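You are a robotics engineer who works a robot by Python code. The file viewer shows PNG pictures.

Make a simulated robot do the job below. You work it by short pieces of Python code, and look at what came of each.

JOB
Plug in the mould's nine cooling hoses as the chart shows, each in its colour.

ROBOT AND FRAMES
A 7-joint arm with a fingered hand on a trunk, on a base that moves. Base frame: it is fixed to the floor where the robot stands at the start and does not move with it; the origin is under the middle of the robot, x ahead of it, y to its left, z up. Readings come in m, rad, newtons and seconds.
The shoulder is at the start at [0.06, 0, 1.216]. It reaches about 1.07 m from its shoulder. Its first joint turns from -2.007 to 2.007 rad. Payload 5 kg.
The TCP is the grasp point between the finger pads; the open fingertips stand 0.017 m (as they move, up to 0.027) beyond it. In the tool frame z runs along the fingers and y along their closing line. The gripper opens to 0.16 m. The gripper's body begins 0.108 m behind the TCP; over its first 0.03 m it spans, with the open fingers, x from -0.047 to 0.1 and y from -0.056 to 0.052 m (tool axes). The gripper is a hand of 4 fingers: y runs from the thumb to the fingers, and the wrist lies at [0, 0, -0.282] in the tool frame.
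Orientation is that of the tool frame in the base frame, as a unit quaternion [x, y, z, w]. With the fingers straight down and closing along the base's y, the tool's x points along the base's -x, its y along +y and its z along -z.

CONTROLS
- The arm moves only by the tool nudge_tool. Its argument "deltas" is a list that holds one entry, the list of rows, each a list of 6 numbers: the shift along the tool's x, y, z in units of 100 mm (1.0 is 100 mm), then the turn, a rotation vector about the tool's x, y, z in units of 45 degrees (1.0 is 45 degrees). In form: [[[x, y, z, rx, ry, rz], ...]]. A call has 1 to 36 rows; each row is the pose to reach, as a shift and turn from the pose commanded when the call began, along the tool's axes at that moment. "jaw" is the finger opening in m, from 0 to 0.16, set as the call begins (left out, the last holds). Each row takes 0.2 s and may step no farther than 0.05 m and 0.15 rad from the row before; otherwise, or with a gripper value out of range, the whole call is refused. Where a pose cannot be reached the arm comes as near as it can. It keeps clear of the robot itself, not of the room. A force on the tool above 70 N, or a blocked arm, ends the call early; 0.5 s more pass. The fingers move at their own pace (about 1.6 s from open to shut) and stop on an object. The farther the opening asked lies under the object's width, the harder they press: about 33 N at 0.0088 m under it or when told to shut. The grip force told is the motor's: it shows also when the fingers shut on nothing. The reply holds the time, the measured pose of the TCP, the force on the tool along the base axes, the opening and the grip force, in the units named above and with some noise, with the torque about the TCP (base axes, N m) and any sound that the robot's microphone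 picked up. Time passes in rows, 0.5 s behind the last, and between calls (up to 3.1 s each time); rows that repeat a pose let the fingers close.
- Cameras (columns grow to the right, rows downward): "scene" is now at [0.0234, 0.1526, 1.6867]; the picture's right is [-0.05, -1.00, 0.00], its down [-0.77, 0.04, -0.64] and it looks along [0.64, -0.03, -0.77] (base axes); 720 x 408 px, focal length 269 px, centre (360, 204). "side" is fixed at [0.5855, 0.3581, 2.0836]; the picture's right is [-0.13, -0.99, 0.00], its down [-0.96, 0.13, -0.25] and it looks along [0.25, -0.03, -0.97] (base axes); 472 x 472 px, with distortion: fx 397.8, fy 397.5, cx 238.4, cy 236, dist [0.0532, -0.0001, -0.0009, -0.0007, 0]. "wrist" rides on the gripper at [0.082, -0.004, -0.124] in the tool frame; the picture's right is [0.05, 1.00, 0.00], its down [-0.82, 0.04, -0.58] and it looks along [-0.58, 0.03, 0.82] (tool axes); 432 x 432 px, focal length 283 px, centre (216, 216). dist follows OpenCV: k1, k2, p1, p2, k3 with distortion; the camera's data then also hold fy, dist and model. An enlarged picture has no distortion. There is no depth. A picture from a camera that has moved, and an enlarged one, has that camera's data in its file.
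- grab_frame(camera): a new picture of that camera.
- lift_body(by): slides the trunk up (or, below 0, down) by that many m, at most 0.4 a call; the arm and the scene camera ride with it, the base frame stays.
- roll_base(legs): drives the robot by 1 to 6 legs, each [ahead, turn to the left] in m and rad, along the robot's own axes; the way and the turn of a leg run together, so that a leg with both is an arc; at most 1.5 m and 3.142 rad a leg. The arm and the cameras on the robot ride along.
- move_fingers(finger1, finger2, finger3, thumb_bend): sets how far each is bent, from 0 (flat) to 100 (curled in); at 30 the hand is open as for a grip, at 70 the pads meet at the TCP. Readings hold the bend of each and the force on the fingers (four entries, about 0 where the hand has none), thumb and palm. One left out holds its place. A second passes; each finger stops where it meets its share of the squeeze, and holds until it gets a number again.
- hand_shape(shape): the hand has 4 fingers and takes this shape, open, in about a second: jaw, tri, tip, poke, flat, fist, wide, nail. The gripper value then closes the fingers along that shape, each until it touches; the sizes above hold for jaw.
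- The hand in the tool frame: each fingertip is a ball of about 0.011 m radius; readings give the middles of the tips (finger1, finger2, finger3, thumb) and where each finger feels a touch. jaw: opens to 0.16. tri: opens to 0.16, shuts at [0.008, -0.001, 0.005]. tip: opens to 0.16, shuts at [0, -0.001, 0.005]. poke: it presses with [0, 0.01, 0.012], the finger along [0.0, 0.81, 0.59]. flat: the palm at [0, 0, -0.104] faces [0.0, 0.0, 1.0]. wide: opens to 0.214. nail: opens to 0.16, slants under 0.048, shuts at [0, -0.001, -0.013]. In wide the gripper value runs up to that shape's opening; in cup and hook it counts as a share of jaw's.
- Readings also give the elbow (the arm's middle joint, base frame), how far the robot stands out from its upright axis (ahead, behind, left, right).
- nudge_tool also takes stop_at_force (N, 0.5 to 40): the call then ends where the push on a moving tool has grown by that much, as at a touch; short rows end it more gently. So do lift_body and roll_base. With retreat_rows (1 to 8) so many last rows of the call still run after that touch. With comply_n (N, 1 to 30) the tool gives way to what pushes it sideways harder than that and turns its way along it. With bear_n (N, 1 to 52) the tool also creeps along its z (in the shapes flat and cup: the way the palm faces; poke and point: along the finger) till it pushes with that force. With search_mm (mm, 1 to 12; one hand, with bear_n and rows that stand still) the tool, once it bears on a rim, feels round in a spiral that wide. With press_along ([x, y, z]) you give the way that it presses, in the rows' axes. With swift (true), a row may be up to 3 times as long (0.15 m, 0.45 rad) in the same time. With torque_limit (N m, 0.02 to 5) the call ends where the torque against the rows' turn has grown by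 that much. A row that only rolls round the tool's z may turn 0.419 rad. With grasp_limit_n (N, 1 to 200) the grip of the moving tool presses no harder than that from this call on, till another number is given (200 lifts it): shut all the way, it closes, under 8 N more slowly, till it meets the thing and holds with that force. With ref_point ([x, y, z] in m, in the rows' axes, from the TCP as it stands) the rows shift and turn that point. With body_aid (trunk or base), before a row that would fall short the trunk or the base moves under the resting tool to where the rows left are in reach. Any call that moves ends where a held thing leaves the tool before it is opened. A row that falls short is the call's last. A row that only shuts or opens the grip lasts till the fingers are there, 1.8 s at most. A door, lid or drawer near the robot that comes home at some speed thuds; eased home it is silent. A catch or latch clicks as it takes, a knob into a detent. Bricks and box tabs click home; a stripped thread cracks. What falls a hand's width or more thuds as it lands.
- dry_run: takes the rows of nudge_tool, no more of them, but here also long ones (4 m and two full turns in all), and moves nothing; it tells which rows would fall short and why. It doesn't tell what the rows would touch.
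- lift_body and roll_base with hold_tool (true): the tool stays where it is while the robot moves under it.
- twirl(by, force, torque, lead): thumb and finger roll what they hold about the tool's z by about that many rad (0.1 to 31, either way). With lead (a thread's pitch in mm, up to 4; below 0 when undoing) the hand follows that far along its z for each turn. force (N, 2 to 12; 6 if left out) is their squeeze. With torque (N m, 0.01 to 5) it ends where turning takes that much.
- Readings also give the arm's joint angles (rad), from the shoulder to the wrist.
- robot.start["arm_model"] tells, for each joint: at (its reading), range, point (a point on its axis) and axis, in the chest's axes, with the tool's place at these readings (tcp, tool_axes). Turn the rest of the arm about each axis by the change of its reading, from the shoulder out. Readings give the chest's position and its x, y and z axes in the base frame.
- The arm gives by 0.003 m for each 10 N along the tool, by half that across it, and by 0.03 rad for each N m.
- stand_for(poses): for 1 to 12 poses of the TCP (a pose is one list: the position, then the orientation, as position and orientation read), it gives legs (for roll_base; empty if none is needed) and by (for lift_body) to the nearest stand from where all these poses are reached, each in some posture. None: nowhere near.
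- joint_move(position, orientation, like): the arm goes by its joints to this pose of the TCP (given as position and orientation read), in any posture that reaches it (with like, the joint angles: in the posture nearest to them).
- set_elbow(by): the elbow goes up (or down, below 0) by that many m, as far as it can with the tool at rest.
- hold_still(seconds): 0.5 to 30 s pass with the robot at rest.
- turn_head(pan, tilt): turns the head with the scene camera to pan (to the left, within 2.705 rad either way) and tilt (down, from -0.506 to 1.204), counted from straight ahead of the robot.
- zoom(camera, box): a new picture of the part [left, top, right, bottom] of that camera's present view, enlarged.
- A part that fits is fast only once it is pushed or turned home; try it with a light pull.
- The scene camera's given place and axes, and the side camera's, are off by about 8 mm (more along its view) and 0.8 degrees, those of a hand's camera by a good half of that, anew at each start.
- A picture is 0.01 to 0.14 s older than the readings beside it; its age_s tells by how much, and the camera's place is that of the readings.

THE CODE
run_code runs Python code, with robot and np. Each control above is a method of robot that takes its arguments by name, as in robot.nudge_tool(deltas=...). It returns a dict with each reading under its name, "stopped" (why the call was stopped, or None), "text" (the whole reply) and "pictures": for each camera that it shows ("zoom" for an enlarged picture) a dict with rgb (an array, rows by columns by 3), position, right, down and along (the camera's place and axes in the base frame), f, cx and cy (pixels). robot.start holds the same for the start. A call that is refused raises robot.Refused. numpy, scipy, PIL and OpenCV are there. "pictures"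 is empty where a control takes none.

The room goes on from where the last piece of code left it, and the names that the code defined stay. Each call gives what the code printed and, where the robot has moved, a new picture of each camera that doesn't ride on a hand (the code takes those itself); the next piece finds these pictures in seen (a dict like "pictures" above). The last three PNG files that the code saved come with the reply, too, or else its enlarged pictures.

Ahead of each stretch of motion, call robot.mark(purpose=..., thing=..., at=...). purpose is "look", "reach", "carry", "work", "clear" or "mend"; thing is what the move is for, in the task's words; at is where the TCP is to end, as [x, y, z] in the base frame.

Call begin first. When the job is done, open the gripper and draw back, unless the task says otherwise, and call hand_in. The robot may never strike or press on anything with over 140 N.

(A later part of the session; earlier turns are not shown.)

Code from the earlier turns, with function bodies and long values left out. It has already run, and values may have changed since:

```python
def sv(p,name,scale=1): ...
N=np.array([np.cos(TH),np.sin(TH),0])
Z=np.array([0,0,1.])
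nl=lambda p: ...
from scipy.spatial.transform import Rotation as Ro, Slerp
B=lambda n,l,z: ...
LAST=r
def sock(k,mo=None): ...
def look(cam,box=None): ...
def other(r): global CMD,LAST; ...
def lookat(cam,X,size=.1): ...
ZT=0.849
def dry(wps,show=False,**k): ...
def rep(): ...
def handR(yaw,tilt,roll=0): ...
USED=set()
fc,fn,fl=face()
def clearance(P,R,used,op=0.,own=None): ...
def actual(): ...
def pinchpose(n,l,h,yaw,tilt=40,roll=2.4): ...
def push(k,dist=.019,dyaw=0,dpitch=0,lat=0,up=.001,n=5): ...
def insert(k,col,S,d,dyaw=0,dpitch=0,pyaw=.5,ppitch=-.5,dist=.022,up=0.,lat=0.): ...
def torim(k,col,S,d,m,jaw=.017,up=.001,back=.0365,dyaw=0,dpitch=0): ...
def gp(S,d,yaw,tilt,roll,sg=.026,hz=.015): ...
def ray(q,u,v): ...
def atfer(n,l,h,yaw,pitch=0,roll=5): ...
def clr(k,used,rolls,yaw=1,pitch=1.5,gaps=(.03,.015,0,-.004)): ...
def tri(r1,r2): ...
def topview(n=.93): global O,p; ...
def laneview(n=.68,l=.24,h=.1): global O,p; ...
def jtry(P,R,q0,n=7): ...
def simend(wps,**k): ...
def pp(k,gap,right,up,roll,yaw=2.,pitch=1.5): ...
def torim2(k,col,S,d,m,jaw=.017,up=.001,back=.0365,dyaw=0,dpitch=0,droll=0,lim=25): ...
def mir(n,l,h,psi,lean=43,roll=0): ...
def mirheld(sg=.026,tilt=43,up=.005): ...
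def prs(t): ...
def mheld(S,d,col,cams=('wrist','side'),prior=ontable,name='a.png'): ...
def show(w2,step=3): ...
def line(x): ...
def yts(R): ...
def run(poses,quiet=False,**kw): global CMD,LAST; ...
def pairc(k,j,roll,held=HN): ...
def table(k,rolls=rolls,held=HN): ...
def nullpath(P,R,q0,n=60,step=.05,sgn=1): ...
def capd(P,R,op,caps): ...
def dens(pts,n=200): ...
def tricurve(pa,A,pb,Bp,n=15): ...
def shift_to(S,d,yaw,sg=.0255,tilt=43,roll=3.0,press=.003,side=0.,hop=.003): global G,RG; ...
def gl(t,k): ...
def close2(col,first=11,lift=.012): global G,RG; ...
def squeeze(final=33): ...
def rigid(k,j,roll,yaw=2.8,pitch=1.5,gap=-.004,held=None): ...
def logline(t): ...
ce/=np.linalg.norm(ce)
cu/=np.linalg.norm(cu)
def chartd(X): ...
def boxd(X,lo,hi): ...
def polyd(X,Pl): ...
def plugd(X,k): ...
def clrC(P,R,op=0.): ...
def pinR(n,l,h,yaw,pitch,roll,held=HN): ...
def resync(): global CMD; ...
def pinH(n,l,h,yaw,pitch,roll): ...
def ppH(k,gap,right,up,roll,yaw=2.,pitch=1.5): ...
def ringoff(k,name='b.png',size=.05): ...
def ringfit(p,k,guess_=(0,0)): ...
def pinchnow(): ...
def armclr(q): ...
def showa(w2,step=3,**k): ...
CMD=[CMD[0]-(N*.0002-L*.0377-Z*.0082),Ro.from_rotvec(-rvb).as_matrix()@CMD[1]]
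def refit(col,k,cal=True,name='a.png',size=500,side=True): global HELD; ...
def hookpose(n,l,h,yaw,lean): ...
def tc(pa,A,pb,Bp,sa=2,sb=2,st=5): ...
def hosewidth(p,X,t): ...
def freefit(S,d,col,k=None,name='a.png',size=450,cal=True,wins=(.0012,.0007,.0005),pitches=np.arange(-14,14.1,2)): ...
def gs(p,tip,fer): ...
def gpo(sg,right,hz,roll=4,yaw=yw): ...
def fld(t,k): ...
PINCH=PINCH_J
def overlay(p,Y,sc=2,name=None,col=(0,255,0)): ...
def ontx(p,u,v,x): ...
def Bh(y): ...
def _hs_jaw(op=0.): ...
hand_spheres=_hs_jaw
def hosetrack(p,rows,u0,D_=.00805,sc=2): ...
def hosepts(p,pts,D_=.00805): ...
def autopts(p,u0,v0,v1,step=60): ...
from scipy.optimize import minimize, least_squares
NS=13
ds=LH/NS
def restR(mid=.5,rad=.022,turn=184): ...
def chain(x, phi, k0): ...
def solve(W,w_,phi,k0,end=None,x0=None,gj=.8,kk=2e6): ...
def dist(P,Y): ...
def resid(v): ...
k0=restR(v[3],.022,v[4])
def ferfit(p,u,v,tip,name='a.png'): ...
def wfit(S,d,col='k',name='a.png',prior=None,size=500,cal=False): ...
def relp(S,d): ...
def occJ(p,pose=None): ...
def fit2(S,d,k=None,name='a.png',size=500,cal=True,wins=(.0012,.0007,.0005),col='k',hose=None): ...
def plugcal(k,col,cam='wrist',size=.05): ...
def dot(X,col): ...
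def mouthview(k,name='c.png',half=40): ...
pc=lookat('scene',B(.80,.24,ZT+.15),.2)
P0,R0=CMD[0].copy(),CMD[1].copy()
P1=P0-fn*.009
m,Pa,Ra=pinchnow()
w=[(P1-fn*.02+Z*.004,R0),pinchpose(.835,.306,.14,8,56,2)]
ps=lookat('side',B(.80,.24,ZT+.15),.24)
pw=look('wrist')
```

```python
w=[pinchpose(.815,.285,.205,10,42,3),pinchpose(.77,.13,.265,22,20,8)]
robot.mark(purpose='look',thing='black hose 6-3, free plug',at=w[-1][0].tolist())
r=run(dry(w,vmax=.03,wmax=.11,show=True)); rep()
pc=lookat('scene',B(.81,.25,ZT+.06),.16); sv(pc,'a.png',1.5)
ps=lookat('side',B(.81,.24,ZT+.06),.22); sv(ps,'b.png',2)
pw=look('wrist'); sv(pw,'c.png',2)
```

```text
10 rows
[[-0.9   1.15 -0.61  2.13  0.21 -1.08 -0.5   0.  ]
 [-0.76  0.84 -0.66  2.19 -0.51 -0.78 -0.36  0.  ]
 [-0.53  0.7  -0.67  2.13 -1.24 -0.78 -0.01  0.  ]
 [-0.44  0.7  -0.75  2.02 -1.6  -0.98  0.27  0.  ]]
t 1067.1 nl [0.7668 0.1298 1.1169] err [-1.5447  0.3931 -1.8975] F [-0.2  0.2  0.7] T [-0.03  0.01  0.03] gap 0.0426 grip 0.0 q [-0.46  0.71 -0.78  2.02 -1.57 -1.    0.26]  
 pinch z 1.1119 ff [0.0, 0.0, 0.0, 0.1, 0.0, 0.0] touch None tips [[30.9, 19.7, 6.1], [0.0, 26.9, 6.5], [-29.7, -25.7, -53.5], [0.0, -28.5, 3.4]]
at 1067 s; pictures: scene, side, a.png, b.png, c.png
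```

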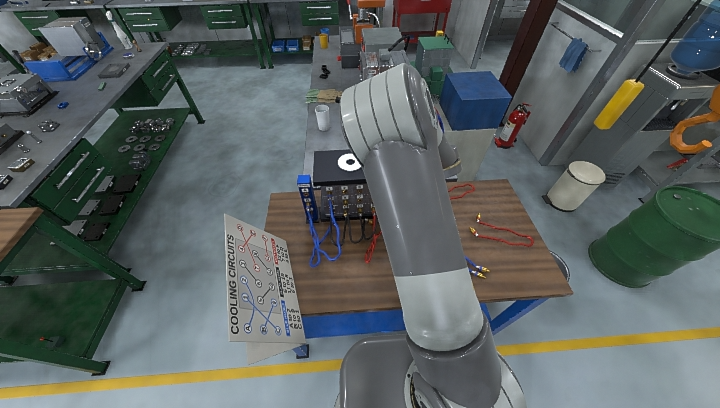

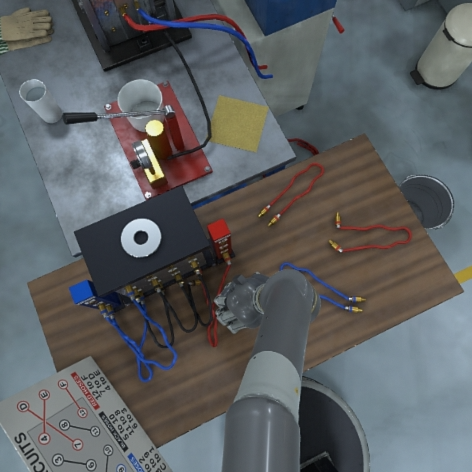

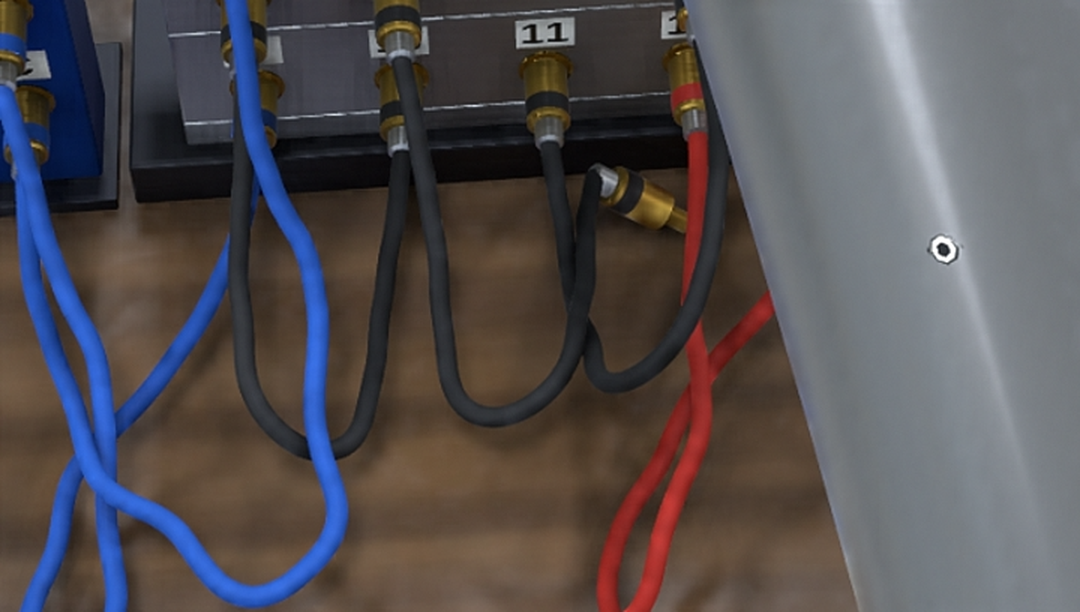

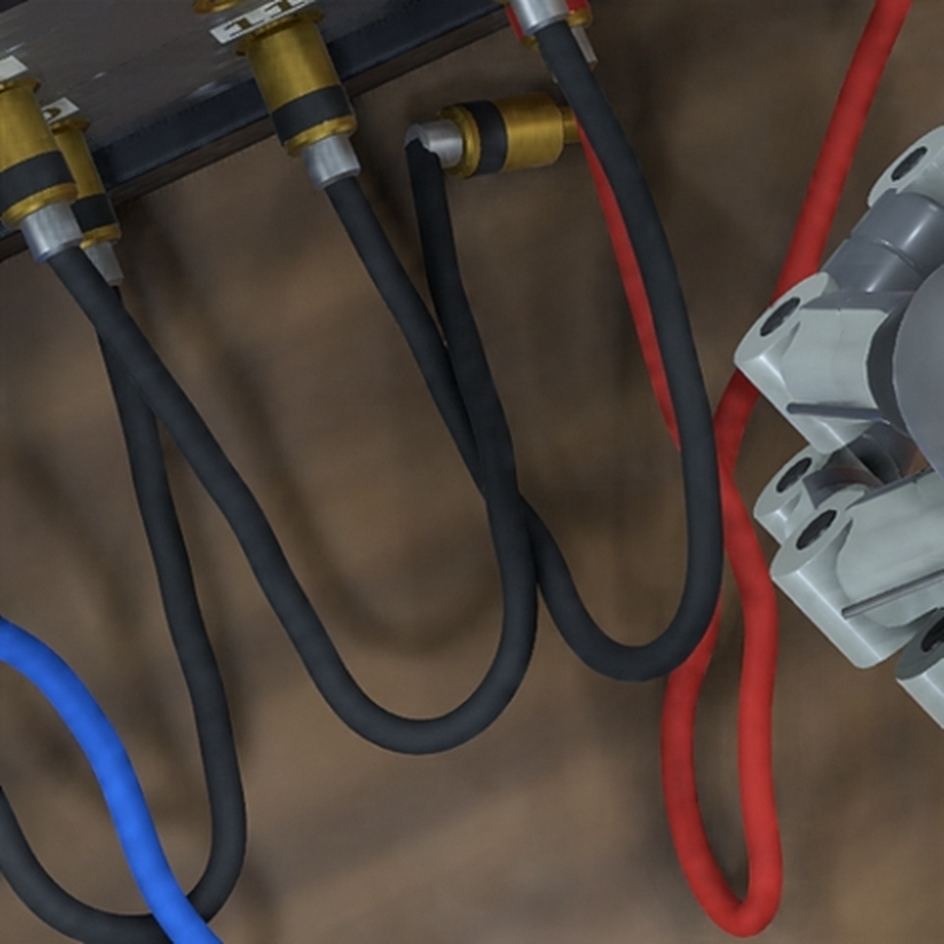

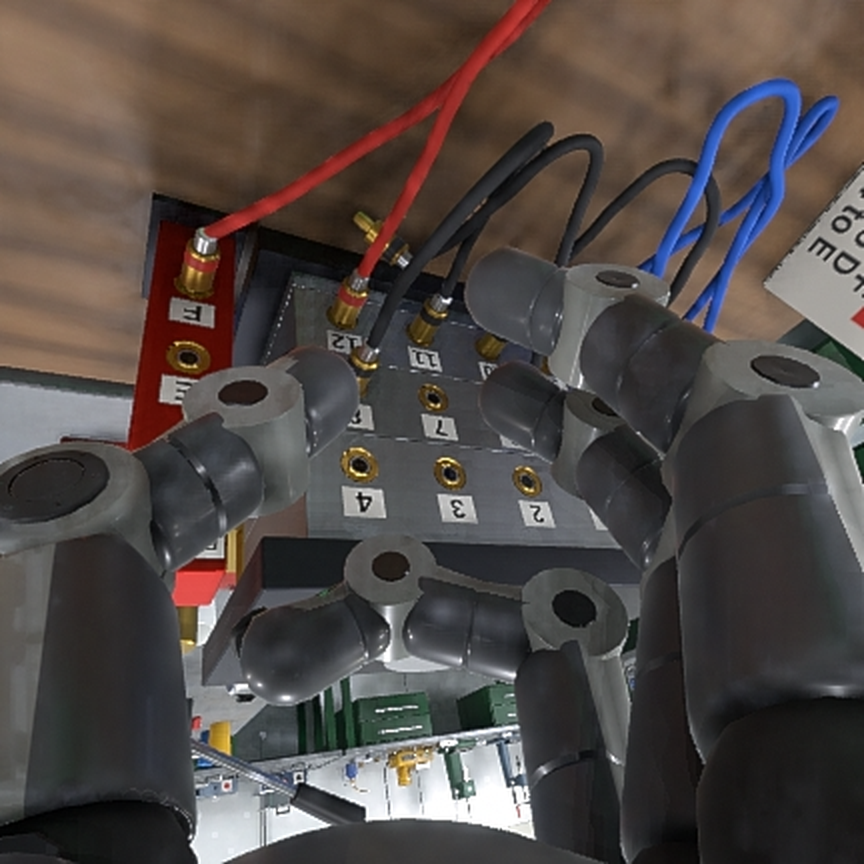

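```python
def chain2(x,k0,p0):
    R=Ro.from_rotvec(x[:3]).as_matrix()@np.diag([-1,1,-1.]);p=np.array(p0);P=[p]
    D=Ro.from_rotvec(x.reshape(-1,3)).as_matrix();K=Ro.from_rotvec(np.c_[0*k0,0*k0,k0]).as_matrix()
    for i in range(NS):
        if i: R=R@K[i]@D[i]
        p=p+R[:,0]*ds;P.append(p)
    return np.array(P)
def solve2(end,x0,w_=63,p0=(.886,.299,.125),kk=1e6):
    wt=np.sqrt(np.tile([.8,1,1],NS)/ds*np.r_[[0.]*3,np.ones(3*NS-3)])
    def E(x):
        P=chain2(x,k0,p0);return .5*np.sum((wt*x)**2)+w_/NS*np.sum(P[1:,2]+P[:-1,2])/2+.5*kk*np.sum((P[-1]-end)**2)+1e5*np.sum(np.minimum(P[:,2]-.004,0)**2)+1e5*np.sum(np.maximum(P[:,0]-.905,0)**2)
    s=minimize(E,x0,method='BFGS',options=dict(gtol=1e-3));P=chain2(s.x,k0,p0);return P,s.x,kk*(P[-1]-end)
x0=np.zeros(3*NS);x0[:3]=(Ro.from_rotvec([0,-1.3,0])*Ro.from_rotvec([1.2,0,0])).as_rotvec()
for end in [(.80,.275,.009),(.77,.275,.009),(.74,.275,.009),(.71,.275,.009),(.68,.275,.009)]:
    P,x1,F=solve2(np.array(end),x0);x0=x1;print(end,'chord %.3f'%np.linalg.norm(P[-1]-P[0]),'F',F.round(1),'end dir',((P[-1]-P[-2])/ds).round(2),'mid',P[NS//2].round(3))
pz=look('wrist',[170,50,320,200]); sv(pz,'a.png',2)
```

```text
(0.8, 0.275, 0.009) chord 0.146 F [-8.5 40.8  3.6] end dir [-0.68  0.72 -0.16] mid [0.905 0.175 0.055]
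(0.77, 0.275, 0.009) chord 0.166 F [23.2 13.2 25.3] end dir [-0.84  0.54 -0.03] mid [0.905 0.2   0.023]
(0.74, 0.275, 0.009) chord 0.188 F [49.8  8.2 33.5] end dir [-0.87  0.5  -0.04] mid [0.88  0.204 0.018]
(0.71, 0.275, 0.009) chord 0.212 F [74.2 10.1 40.2] end dir [-0.91  0.41 -0.06] mid [0.855 0.211 0.016]
(0.68, 0.275, 0.009) chord 0.238 F [112.7  13.1  49.3] end dir [-0.96  0.28 -0.08] mid [0.833 0.225 0.016]
at 1067 s; pictures: a.png
```

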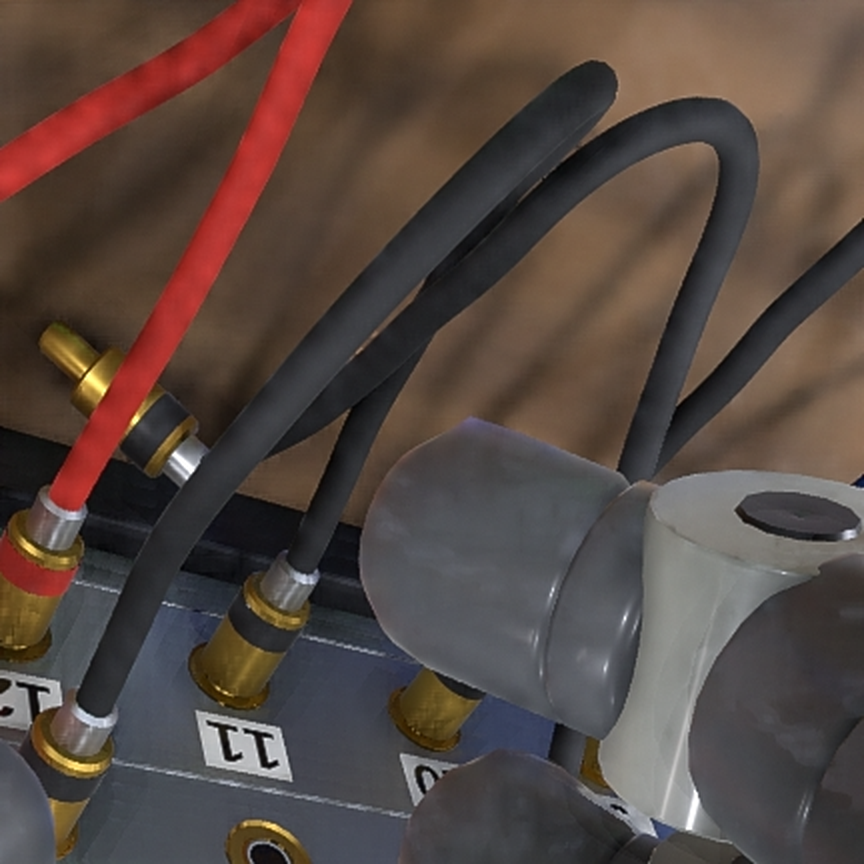

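```python
Ac=[(402,62),(418,130),(433,230),(438,300),(445,370),(465,407),(495,418),(530,405),(562,368),(578,315),(586,250),(592,180)]
As=[(62,258),(120,335),(180,425),(240,510),(285,605),(325,680),(370,725),(420,737),(470,718),(510,665),(520,570),(500,450),(455,335),(433,240),(424,150)]
K3b=tc(ps,As,pc,Ac,sa=2,sb=1.5,st=3)
Bs=[(340,185),(385,280),(440,380),(490,480),(540,560),(570,625),(605,657),(645,665),(685,640),(705,580),(700,450),(680,340),(640,220),(595,120),(560,35)]
Bc=[(551,145),(562,230),(568,290),(590,340),(598,370),(615,383),(645,372),(680,335),(705,275),(716,200),(714,120),(703,55)]
K2b=tc(ps,Bs,pc,Bc,sa=2,sb=1.5,st=4)
overlay(pz,np.vstack([K3b,K2b[::2]]),name='a.png')
```

```text
[[0.8842 0.2981 0.1262 0.4848]
 [0.8711 0.2953 0.1208 0.0628]
 [0.8577 0.2933 0.116  0.1126]
 [0.8444 0.2916 0.1096 0.0008]
 [0.8324 0.2903 0.094  0.0068]
 [0.8202 0.2898 0.0769 0.0793]
 [0.8062 0.29   0.0716 0.0193]
 [0.792  0.2902 0.067  0.1047]
 [0.7777 0.2884 0.0641 0.1391]
 [0.7649 0.2819 0.0623 0.1476]
 [0.7587 0.2685 0.0636 0.0902]
 [0.7615 0.254  0.0713 0.117 ]
 [0.7706 0.2431 0.0823 0.0442]
 [0.7834 0.2374 0.0867 1.2597]
 [0.7998 0.2352 0.0642 2.384 ]
 [0.817  0.2339 0.041  1.4824]
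 [0.8277 0.2305 0.0733 0.0863]
 [0.8381 0.2275 0.103  0.3253]
 [0.8564 0.2261 0.0777 0.8129]
 [0.8754 0.2238 0.0509 0.147 ]]
[[0.8831 0.2403 0.0667 0.5866]
 [0.8596 0.2389 0.0866 0.0218]
 [0.8432 0.2388 0.0634 0.0331]
 [0.8248 0.2386 0.0507 0.1511]
 [0.8029 0.2363 0.0671 0.2226]
 [0.7824 0.233  0.0767 0.1177]
 [0.7625 0.2312 0.0853 0.289 ]
 [0.7493 0.2162 0.1032 0.1104]
 [0.7578 0.2001 0.1206 0.1114]
 [0.7743 0.192  0.1228 0.0238]
 [0.7924 0.1866 0.1197 0.3142]
 [0.8143 0.1829 0.0917 0.0268]
 [0.8308 0.18   0.1123 0.0394]
 [0.8488 0.1793 0.1216 0.044 ]
 [0.8683 0.1792 0.1212 0.0308]]
at 1067 s; pictures: a.png
```

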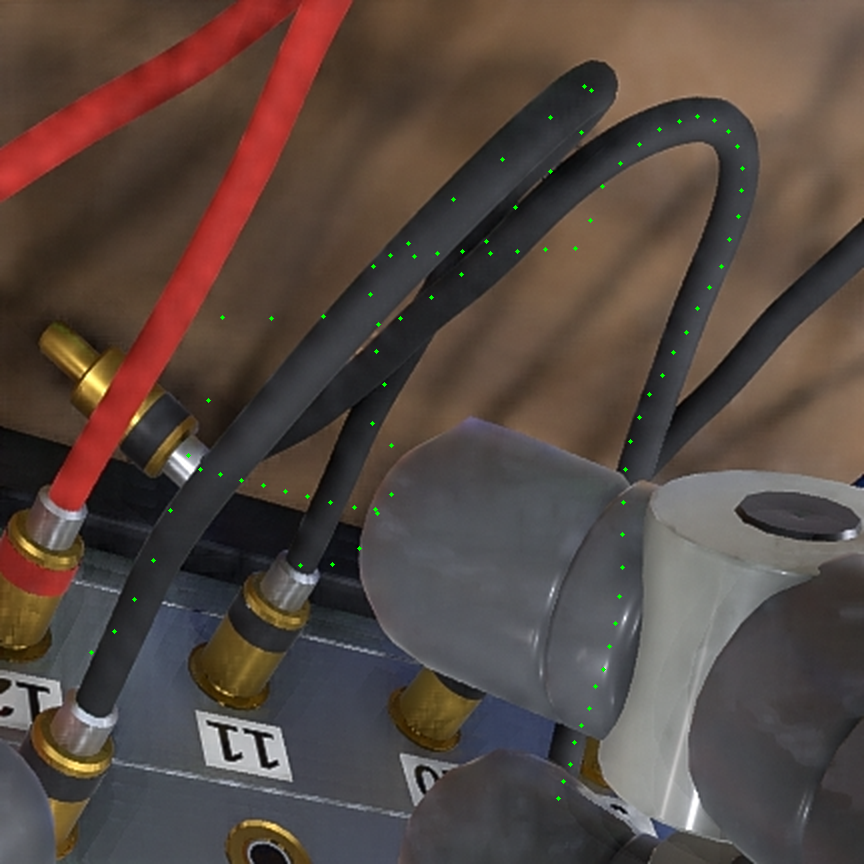

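```python
As=[(240,510),(285,605),(325,680),(370,725),(420,737),(470,718),(510,665),(520,570),(500,450),(455,335),(433,240),(424,150)]
Aw=[(640,460),(668,375),(700,290),(735,205),(738,145),(705,118),(650,138),(590,180),(520,245),(445,300),(360,380),(285,432),(205,470)]
K3b=tc(ps,As,pz,Aw,sa=2,sb=2,st=3)
Bs=[(340,185),(385,280),(440,380),(490,480),(540,560),(570,625),(605,657),(645,665),(685,640),(705,580),(700,450),(680,340),(640,220),(595,120),(560,35)]
Bw=[(308,565),(345,460),(385,375),(440,285),(510,205),(575,135),(598,85),(560,105),(480,180),(380,280),(280,400),(190,505),(130,615),(95,710)]
K2b=tc(ps,Bs,pz,Bw,sa=2,sb=2,st=4)
overlay(pc,np.vstack([K3b,K2b[::2]]),name='a.png')
```

```text
[[0.8214 0.29   0.0827 2.0397]
 [0.8117 0.2892 0.0791 0.0587]
 [0.8016 0.29   0.071  0.0031]
 [0.7911 0.2905 0.0644 0.1797]
 [0.7803 0.2894 0.0612 0.2218]
 [0.7698 0.2857 0.0609 0.1681]
 [0.7615 0.2776 0.0645 0.0477]
 [0.7584 0.267  0.0652 0.1624]
 [0.7604 0.2559 0.0711 0.2926]
 [0.7667 0.2468 0.0767 0.2354]
 [0.7755 0.2409 0.0792 0.1443]
 [0.7856 0.2366 0.0806 0.1748]
 [0.7962 0.2336 0.078  0.1294]
 [0.8074 0.2317 0.0736 0.1931]
 [0.819  0.231  0.0694 0.0801]
 [0.831  0.231  0.0646 0.1507]
 [0.8432 0.2307 0.0587 0.1454]
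 [0.8554 0.2292 0.0526 0.1735]
 [0.8676 0.2267 0.0462 0.2481]
 [0.8797 0.2238 0.0394 0.3357]]
[[0.8824 0.2412 0.0676 1.6608]
 [0.8638 0.2409 0.0603 0.1526]
 [0.8439 0.2392 0.0579 0.2419]
 [0.824  0.238  0.0583 0.3953]
 [0.8033 0.2365 0.0627 0.2337]
 [0.7826 0.233  0.0751 0.0663]
 [0.7625 0.2312 0.0843 0.0622]
 [0.7493 0.216  0.1042 0.2151]
 [0.7578 0.2003 0.1199 0.1006]
 [0.7741 0.1919 0.1246 0.0091]
 [0.7916 0.1864 0.1264 0.2982]
 [0.8098 0.1821 0.1274 0.1953]
 [0.8291 0.1799 0.1241 0.2339]
 [0.8486 0.1792 0.1229 0.0443]
 [0.8675 0.1791 0.1258 0.0067]]
at 1067 s; pictures: a.png
```

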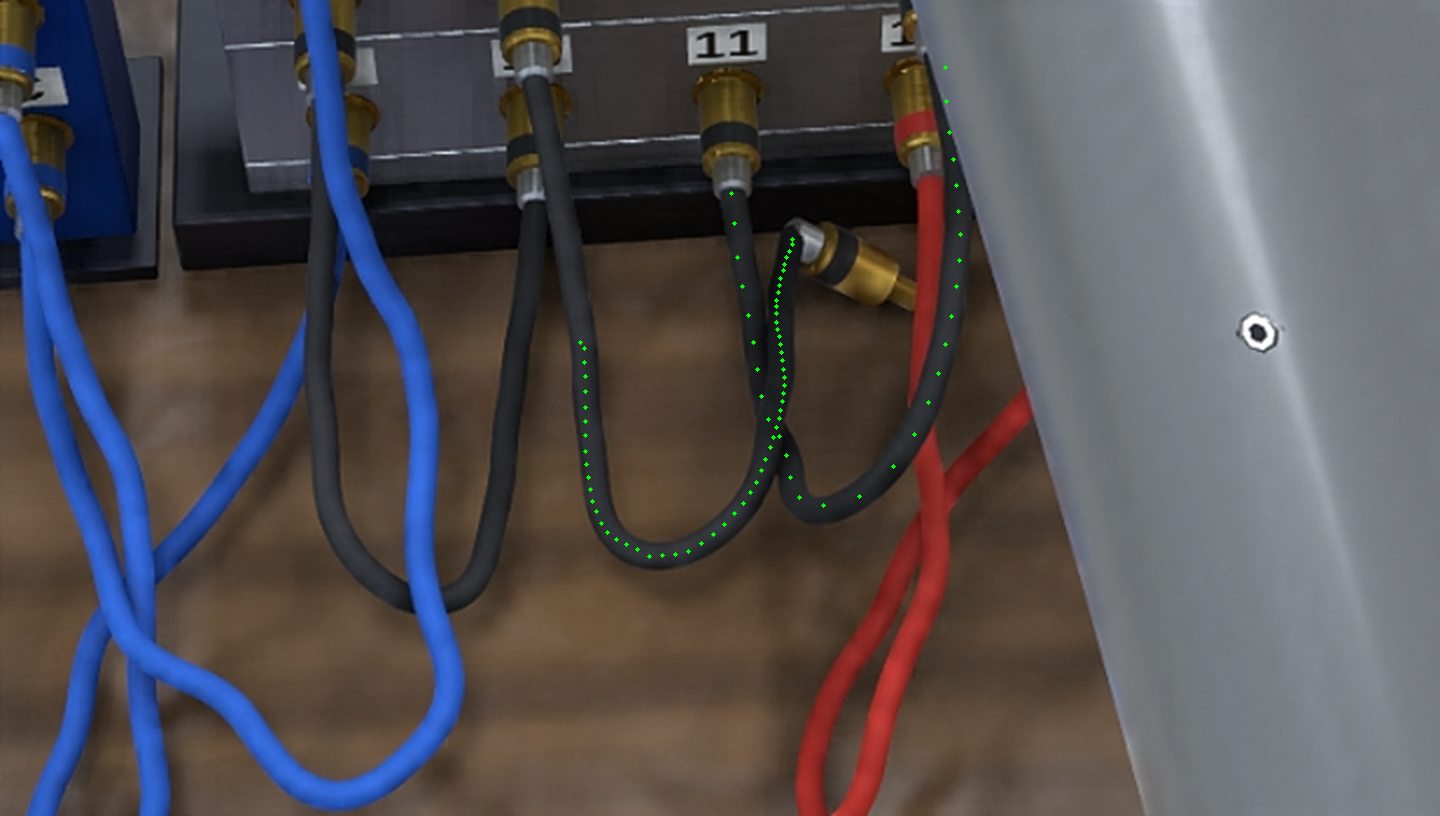

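```python
import time
ps=lookat('side',B(.80,.27,ZT+.1),.36);sv(ps,'a.png',2)
pw=look('wrist');sv(pw,'b.png',2)
pc=lookat('scene',B(.80,.27,ZT+.1),.36);sv(pc,'c.png',2)
```

```text
at 1067 s; pictures: a.png, b.png, c.png
```

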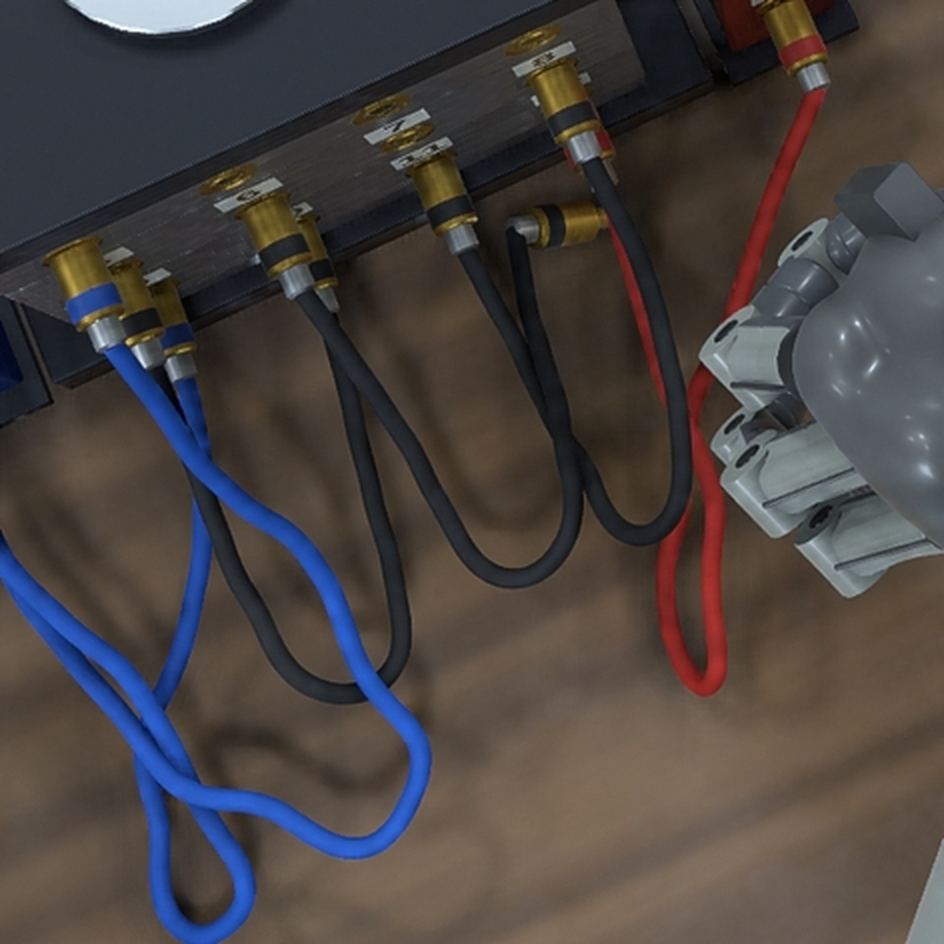

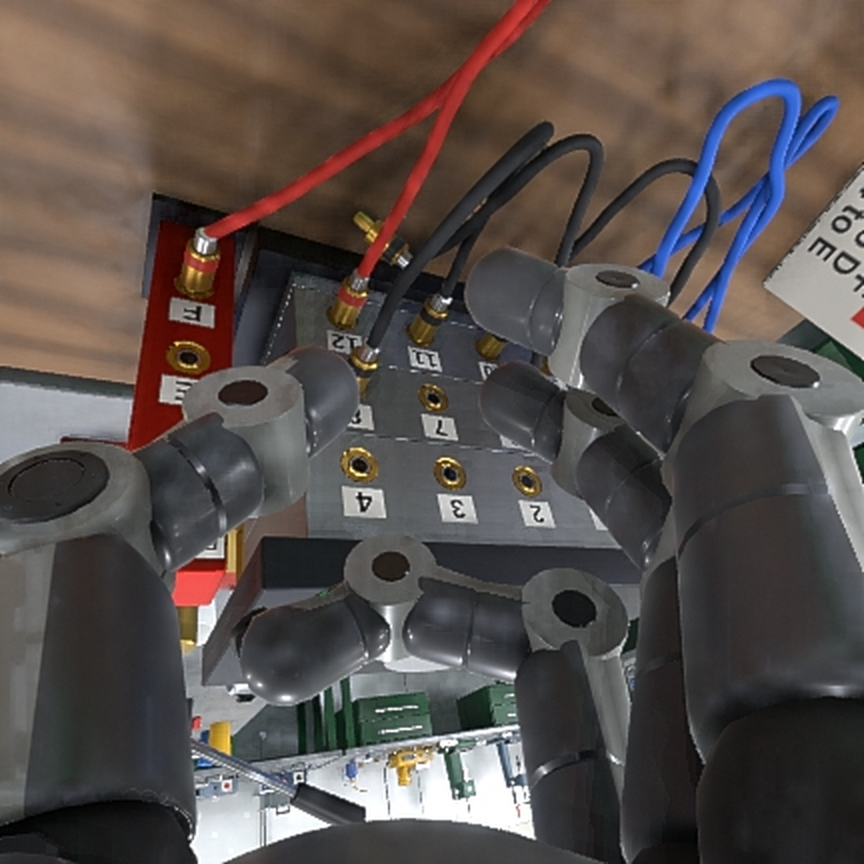

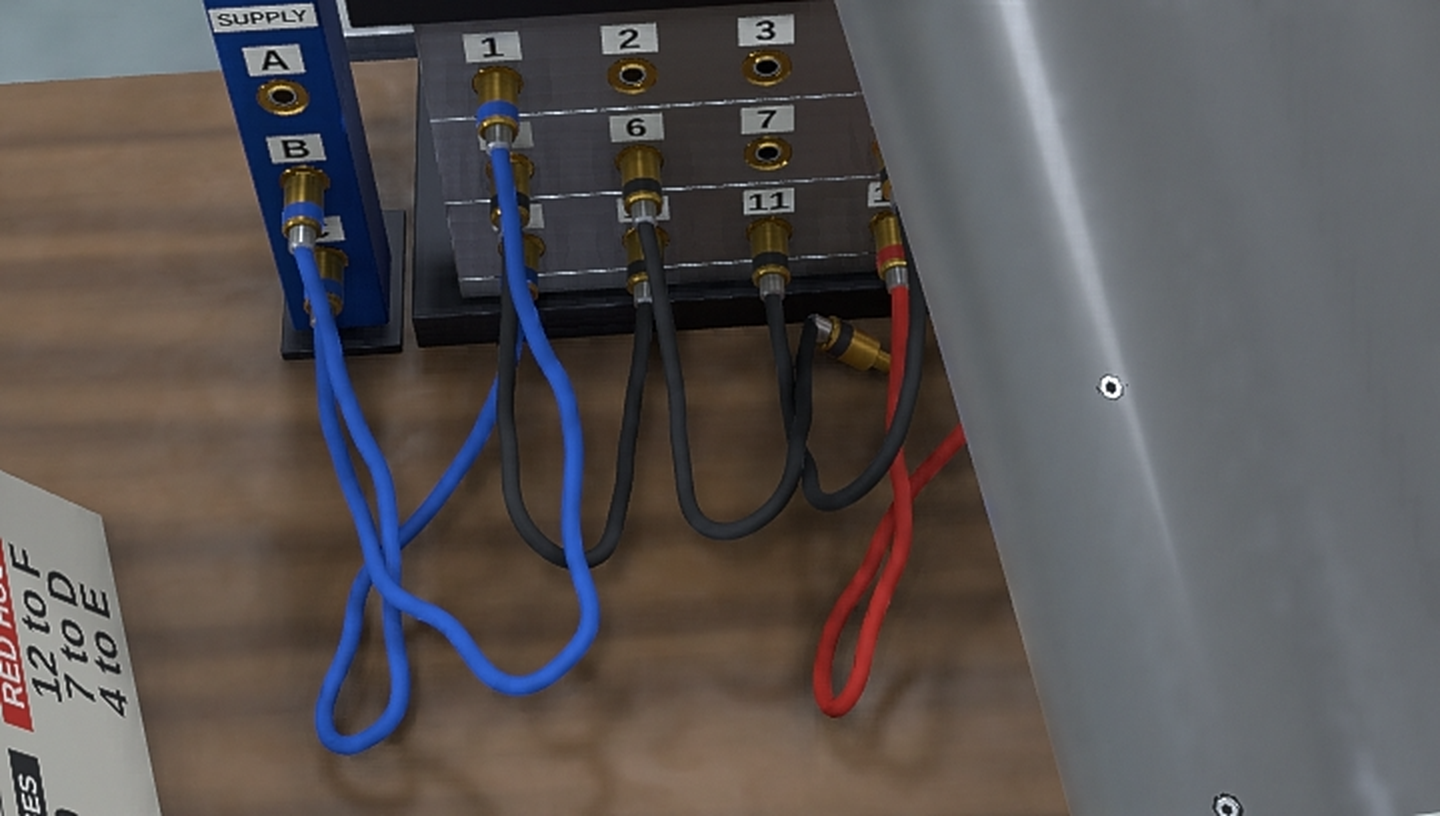

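```python
print(LAST['fingertips'],LAST.get('finger bends',None),LAST.keys())
def W(Y): return np.array([B(y[0],y[1],ZT+y[2]) for y in Y])
def polyclr(P,R,op,Y,skip=('f3',)):
    nm,H=hand_spheres(op);X=P+H[:,:3]@R.T;dd=polyd(X,W(Y))-.004-H[:,3];o={}
    for n_ in ('f2','th','f1','cam','palm'):
        o[n_]=int(round(dd[nm==n_].min()*1e3))
    return o
leg6=np.vstack([[(.886,.299,.125),(.855,.293,.105)],K3b[:27]])
for i in (35,38,41):
  for yaw,lean,roll in [(-15,-10,15),(-15,-15,20),(-15,-10,-15),(-15,-15,-20),(-20,-10,25),(-20,-10,-25)]:
    P,R=pinchpose(*K3b[i],yaw,lean,roll)
    print(i,yaw,lean,roll,'wrist',(nl(P+R@[0,0,-.28])-[0,0,ZT]).round(2),'8:',polyclr(P,R,.012,K2b[25:]),'6:',polyclr(P,R,.012,leg6),[(round(a*1e3),b) for a,b in clearance(P,R,USED,.012) if not b.startswith('f3')][:1])
```

```text
[[0.0309, 0.0197, 0.0061], [0.0, 0.0269, 0.0065], [-0.0297, -0.0257, -0.0535], [0.0, -0.0285, 0.0034]] None dict_keys(['stopped', 'text', 'time', 'position', 'orientation', 'force', 'wrist_torque', 'finger_gap', 'grasp_force', 'shape', 'bend', 'finger forces', 'fingertips', 'joint angles', 'elbow', "joints allow a turn about the tool's z of", 'trunk travel left (down, up)', 'robot x, y, heading', 'stands out', 'chest position', 'chest axes', 'head pan, tilt', 'pictures'])
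35 -15 -10 15 wrist [0.82 0.14 0.35] 8: {'f2': 35, 'th': 7, 'f1': 22, 'cam': 70, 'palm': 39} 6: {'f2': 18, 'th': 28, 'f1': 7, 'cam': 126, 'palm': 105} [(53, 'palm-top')]
35 -15 -15 20 wrist [0.84 0.11 0.33] 8: {'f2': 35, 'th': 12, 'f1': 21, 'cam': 65, 'palm': 35} 6: {'f2': 21, 'th': 27, 'f1': 9, 'cam': 129, 'palm': 107} [(46, 'wrist-top')]
35 -15 -10 -15 wrist [0.86 0.28 0.35] 8: {'f2': 38, 'th': -12, 'f1': 26, 'cam': 99, 'palm': 66} 6: {'f2': 0, 'th': 29, 'f1': 2, 'cam': 111, 'palm': 56} [(36, 'wrist-top')]
35 -15 -15 -20 wrist [0.88 0.29 0.34] 8: {'f2': 38, 'th': -7, 'f1': 27, 'cam': 105, 'palm': 65} 6: {'f2': -4, 'th': 29, 'f1': 3, 'cam': 99, 'palm': 42} [(12, 'wrist-top')]
35 -20 -10 25 wrist [0.79 0.09 0.33] 8: {'f2': 35, 'th': 17, 'f1': 23, 'cam': 64, 'palm': 36} 6: {'f2': 22, 'th': 26, 'f1': 10, 'cam': 125, 'palm': 115} [(56, 'th-bench')]
35 -20 -10 -25 wrist [0.87 0.32 0.34] 8: {'f2': 39, 'th': -3, 'f1': 30, 'cam': 111, 'palm': 75} 6: {'f2': -8, 'th': 28, 'f1': 2, 'cam': 97, 'palm': 39} [(19, 'wrist-top')]
38 -15 -10 15 wrist [0.83 0.13 0.34] 8: {'f2': 44, 'th': 7, 'f1': 25, 'cam': 64, 'palm': 37} 6: {'f2': 15, 'th': 36, 'f1': 9, 'cam': 120, 'palm': 100} [(44, 'palm-top')]
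38 -15 -15 20 wrist [0.85 0.11 0.33] 8: {'f2': 43, 'th': 12, 'f1': 24, 'cam': 60, 'palm': 33} 6: {'f2': 18, 'th': 36, 'f1': 10, 'cam': 124, 'palm': 103} [(34, 'wrist-top')]
38 -15 -10 -15 wrist [0.87 0.28 0.35] 8: {'f2': 47, 'th': -13, 'f1': 30, 'cam': 94, 'palm': 62} 6: {'f2': -3, 'th': 36, 'f1': 6, 'cam': 104, 'palm': 49} [(24, 'wrist-top')]
38 -15 -15 -20 wrist [0.9  0.29 0.34] 8: {'f2': 47, 'th': -8, 'f1': 31, 'cam': 102, 'palm': 58} 6: {'f2': -4, 'th': 36, 'f1': 3, 'cam': 90, 'palm': 36} [(1, 'wrist-top')]
38 -20 -10 25 wrist [0.8  0.09 0.32] 8: {'f2': 44, 'th': 17, 'f1': 26, 'cam': 58, 'palm': 33} 6: {'f2': 21, 'th': 35, 'f1': 12, 'cam': 119, 'palm': 114} [(52, 'th-bench')]
38 -20 -10 -25 wrist [0.89 0.31 0.34] 8: {'f2': 49, 'th': -3, 'f1': 34, 'cam': 108, 'palm': 68} 6: {'f2': -5, 'th': 34, 'f1': -4, 'cam': 87, 'palm': 33} [(7, 'wrist-top')]
41 -15 -10 15 wrist [0.84 0.13 0.34] 8: {'f2': 54, 'th': 6, 'f1': 32, 'cam': 59, 'palm': 35} 6: {'f2': 15, 'th': 45, 'f1': 16, 'cam': 115, 'palm': 95} [(35, 'palm-top')]
41 -15 -15 20 wrist [0.86 0.11 0.32] 8: {'f2': 54, 'th': 11, 'f1': 31, 'cam': 55, 'palm': 28} 6: {'f2': 18, 'th': 45, 'f1': 17, 'cam': 120, 'palm': 99} [(22, 'wrist-top')]
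41 -15 -10 -15 wrist [0.88 0.27 0.35] 8: {'f2': 58, 'th': -13, 'f1': 38, 'cam': 91, 'palm': 55} 6: {'f2': -1, 'th': 44, 'f1': -4, 'cam': 95, 'palm': 43} [(12, 'wrist-top')]
41 -15 -15 -20 wrist [0.91 0.29 0.33] 8: {'f2': 58, 'th': -8, 'f1': 39, 'cam': 100, 'palm': 53} 6: {'f2': -9, 'th': 44, 'f1': -7, 'cam': 81, 'palm': 31} [(-12, 'wrist-top')]
41 -20 -10 25 wrist [0.82 0.09 0.32] 8: {'f2': 47, 'th': 16, 'f1': 33, 'cam': 52, 'palm': 31} 6: {'f2': 21, 'th': 44, 'f1': 19, 'cam': 113, 'palm': 113} [(47, 'palm-top')]
41 -20 -10 -25 wrist [0.9  0.31 0.33] 8: {'f2': 60, 'th': -2, 'f1': 42, 'cam': 106, 'palm': 62} 6: {'f2': -11, 'th': 42, 'f1': -13, 'cam': 77, 'palm': 27} [(-5, 'wrist-top')]
at 1067 s; pictures: none, as the robot has not moved
```

```python
Xp=K3b[38].copy();ori=(-20,-9,-23)
Pg,Rg=pinchpose(*Xp,*ori)
pre=(Pg-Rg[:,2]*.055,Rg);hi=(Pg-Rg[:,2]*.12-N*.015,handR(-12,-2,-17))
showa([hi,pre],step=2)
showa([hi,pre,(Pg,Rg),pinchpose(.79,.235,.2,-20,0,-15),pinchpose(.79,.15,.21,-35,0,0),pinchpose(.785,.16,.14,-35,0,0)],step=4)
```

```text
Traceback (most recent call last):
  File "code590", line 4, in <module>
    showa([hi,pre],step=2)
    ~~~~~^^^^^^^^^^^^^^^^^
  File "code427", line 9, in showa
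    for p_,q_ in list(zip(ps,Q))[::step]+[(ps[-1],Q[-1])]: print((nl(p_[0]+p_[1]@PINCH)-[0,0,ZT]).round(3),q_.round(2),armclr(q_),clrC(*p_)['chart'])
                                                                                                                       ~~~~~~^^^^
  File "code427", line 6, in armclr
    return round(float((chartd(Xs)-.065).min()),3),nl(pts[3]).round(2)
                        ~~~~~~^^^^
  File "code377", line 4, in chartd
    v=X-c0;a=np.clip(v@ce,0,.42);b=np.clip(v@cu,0,.30);return np.linalg.norm(v-np.outer(a,ce)-np.outer(b,cu),axis=1)-.003
      ~^~~
ValueError: operands could not be broadcast together with shapes (40,3) (2,)
at 1067 s; pictures: none, as the robot has not moved
```

```python
print(ce,cu,nl(ce),nl(cu))
_ce=np.array(ce).copy();_cu=np.array(cu).copy()
_c0=B(.824,.563,ZT) if nl(_ce)[0]<0 else B(.42,.46,ZT)
def chartd(X):
    v=X-_c0;a=np.clip(v@_ce,0,.42);b=np.clip(v@_cu,0,.30);return np.linalg.norm(v-np.outer(a,_ce)-np.outer(b,_cu),axis=1)-.003
showa([hi,pre],step=2)
showa([hi,pre,(Pg,Rg),pinchpose(.79,.235,.2,-20,0,-15),pinchpose(.79,.15,.21,-35,0,0),pinchpose(.785,.16,.14,-35,0,0)],step=4)
```

```text
[-0.8463 -0.5327  0.    ] [-0.266   0.4225  0.8665] [-0.9695 -0.2452  0.    ] [-0.1224  0.484   0.8665]
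[0.772 0.136 0.261] [-0.49  0.72 -0.79  2.01 -1.6  -0.97  0.33  0.  ] (0.498, array([0.48, 0.24, 1.65])) (447, 'f1')
[0.784 0.166 0.243] [-0.66  0.8  -0.84  1.95 -1.72 -0.89  0.67  0.  ] (0.483, array([0.48, 0.29, 1.63])) (411, 'f1')
[0.799 0.205 0.22 ] [-0.81  0.96 -0.9   1.79 -1.89 -0.94  1.2   0.  ] (0.436, array([0.48, 0.35, 1.58])) (364, 'f1')
[0.814 0.245 0.197] [-0.87  1.14 -0.93  1.54 -1.99 -1.15  1.75  0.  ] (0.372, array([0.49, 0.39, 1.52])) (314, 'f1')
[0.819 0.255 0.155] [-0.78  1.31 -0.89  1.25 -2.01 -1.4   2.16  0.  ] (0.333, array([0.52, 0.38, 1.45])) (281, 'f1')
[0.818 0.246 0.126] [-0.7   1.39 -0.86  1.11 -1.99 -1.52  2.33  0.  ] (0.325, array([0.54, 0.36, 1.42])) (273, 'f1')
[0.818 0.246 0.126] [-0.7   1.39 -0.86  1.11 -1.99 -1.52  2.33  0.  ] (0.325, array([0.54, 0.36, 1.42])) (273, 'f1')
11 every row is in reach
[0.772 0.136 0.261] [-0.5   0.72 -0.79  2.01 -1.6  -0.97  0.33  0.  ] (0.498, array([0.48, 0.24, 1.65])) (447, 'f1')
[0.8   0.207 0.219] [-0.82  0.96 -0.9   1.78 -1.89 -0.95  1.22  0.  ] (0.434, array([0.48, 0.35, 1.58])) (363, 'f1')
[0.819 0.253 0.15 ] [-0.77  1.32 -0.89  1.22 -2.01 -1.42  2.19  0.  ] (0.331, array([0.52, 0.38, 1.45])) (280, 'f1')
[0.795 0.233 0.152] [-0.83  1.26 -0.91  1.44 -1.98 -1.27  2.06  0.  ] (0.349, array([0.51, 0.39, 1.47])) (294, 'f1')
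[0.79  0.159 0.203] [-0.7   1.02 -0.91  1.75 -1.8  -1.08  1.74  0.  ] (0.449, array([0.51, 0.33, 1.56])) (390, 'f1')
[0.785 0.16  0.14 ] [-0.65  1.1  -0.83  1.75 -1.7  -0.98  1.64  0.  ] (0.437, array([0.53, 0.33, 1.53])) (359, 'f1')
20 every row is in reach
at 1067 s; pictures: scene, side
```

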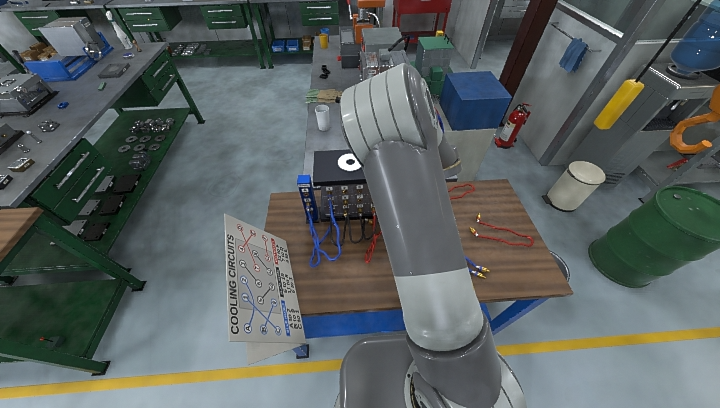

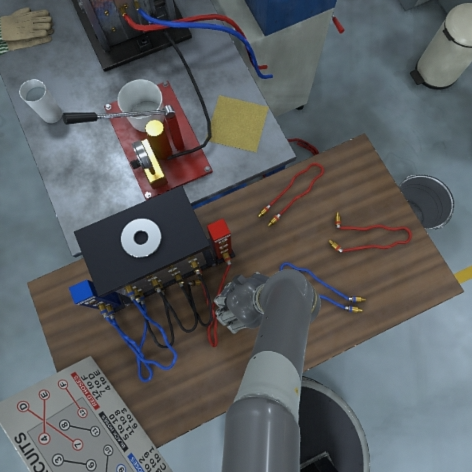

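```python
robot.mark(purpose='reach',thing='third black hose, behind its free plug',at=Pg.tolist())
other(robot.move_fingers(finger2=65,thumb_bend=65))
pre=(Pg-Rg[:,2]*.04,Rg)
r=run(dry([hi,pre],rad=.04))
pw=look('wrist');P,R=actual()
overlay(pw,list(K3b)+[nl(P+R@PINCH)-[0,0,ZT]],name='a.png')
pz=look('wrist',[140,110,280,280]);overlay(pz,list(K3b[::2])+[nl(P+R@PINCH)-[0,0,ZT]],name='b.png')
print(r['fingertips'])
```

```text
t 1070.7 nl [0.8165 0.2473 0.9638] err [ 0.7645  2.6389 -1.8063] F [ 0.6 -0.3  0.3] T [0.02 0.02 0.02] gap 0.0374 grip 0.0 q [-0.7   1.42 -0.86  1.11 -1.98 -1.5   2.3 ]  
[[0.0309, 0.0197, 0.0061], [-0.0003, 0.0212, 0.0054], [-0.0297, -0.0257, -0.0535], [0.0, -0.0228, 0.0035]]
at 1071 s; pictures: scene, side, a.png, b.png
```

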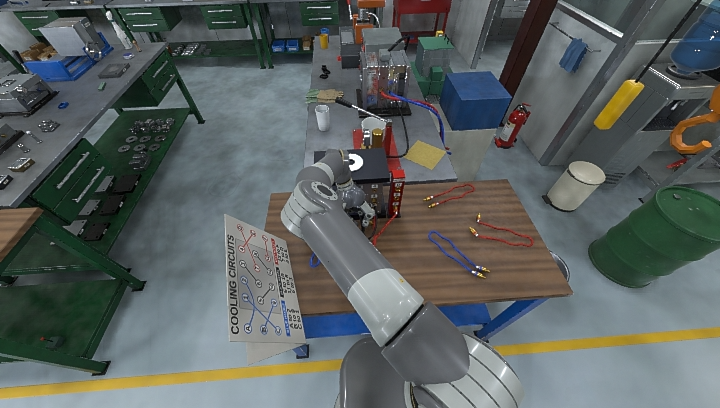

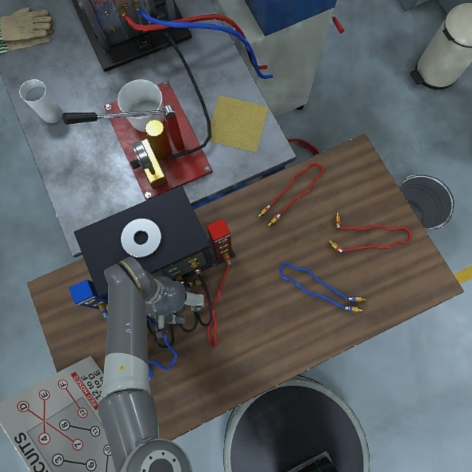

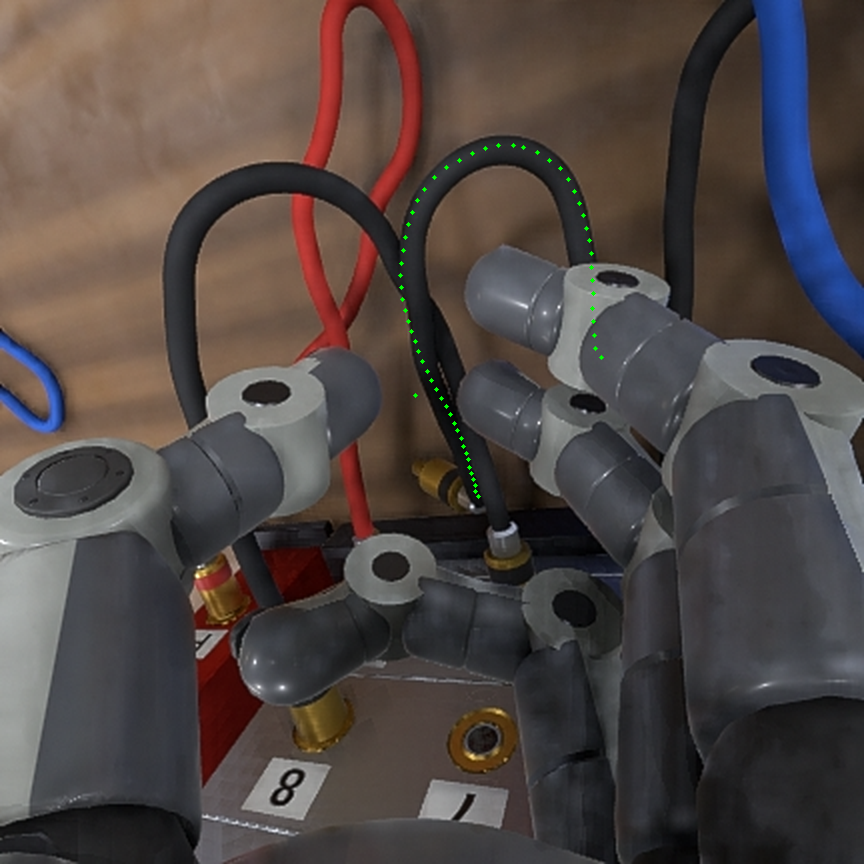

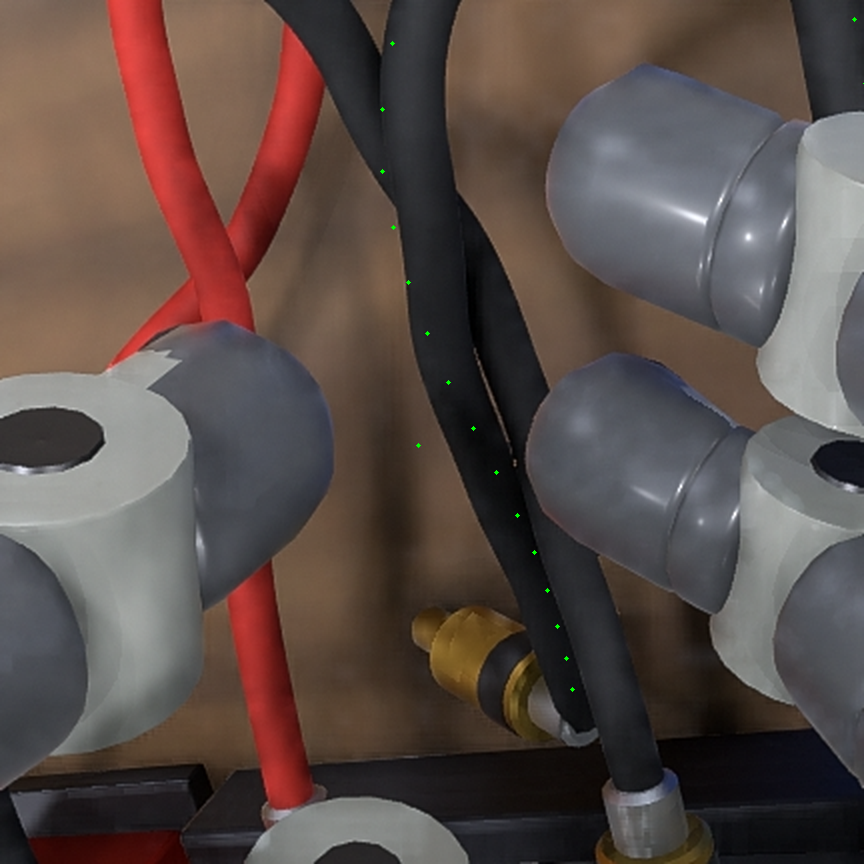

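```python
T_=hosepts(pz,[(420,30),(414,90),(418,150),(430,230),(436,290),(445,350),(465,410),(492,470)])
P,R=actual()
for t_ in T_: print((nl(P+R@t_)-[0,0,ZT]).round(4))
ps=lookat('side',B(.80,.24,ZT+.08),.12);overlay(ps,K3b[::2],name='a.png')
```

```text
(420, 30) 6.5 0.25 [28.5 -3.2 54.6]
(414, 90) 6.4 0.2 [20.9 -3.7 55.2]
(418, 150) 8.7 1.25 [31.5 -2.2  6.1]
(430, 230) 8.4 -1.0 [22.8 -0.7  8. ]
(436, 290) 10.6 -2.2 [ 30.5   0.  -21.3]
(445, 350) 6.3 0.05 [-10.1   1.9  45.3]
(465, 410) 6.4 -0.1 [-15.3   4.8  38.9]
(492, 470) 6.8 -0.1 [-15.8   8.2  25.4]
[0.775  0.2413 0.0705]
[0.7816 0.2377 0.0689]
[0.7854 0.2556 0.1157]
[0.7932 0.253  0.1122]
[0.7942 0.2641 0.1403]
[0.8142 0.2329 0.0717]
[0.8216 0.2351 0.0759]
[0.8266 0.2413 0.0872]
at 1071 s; pictures: a.png
```

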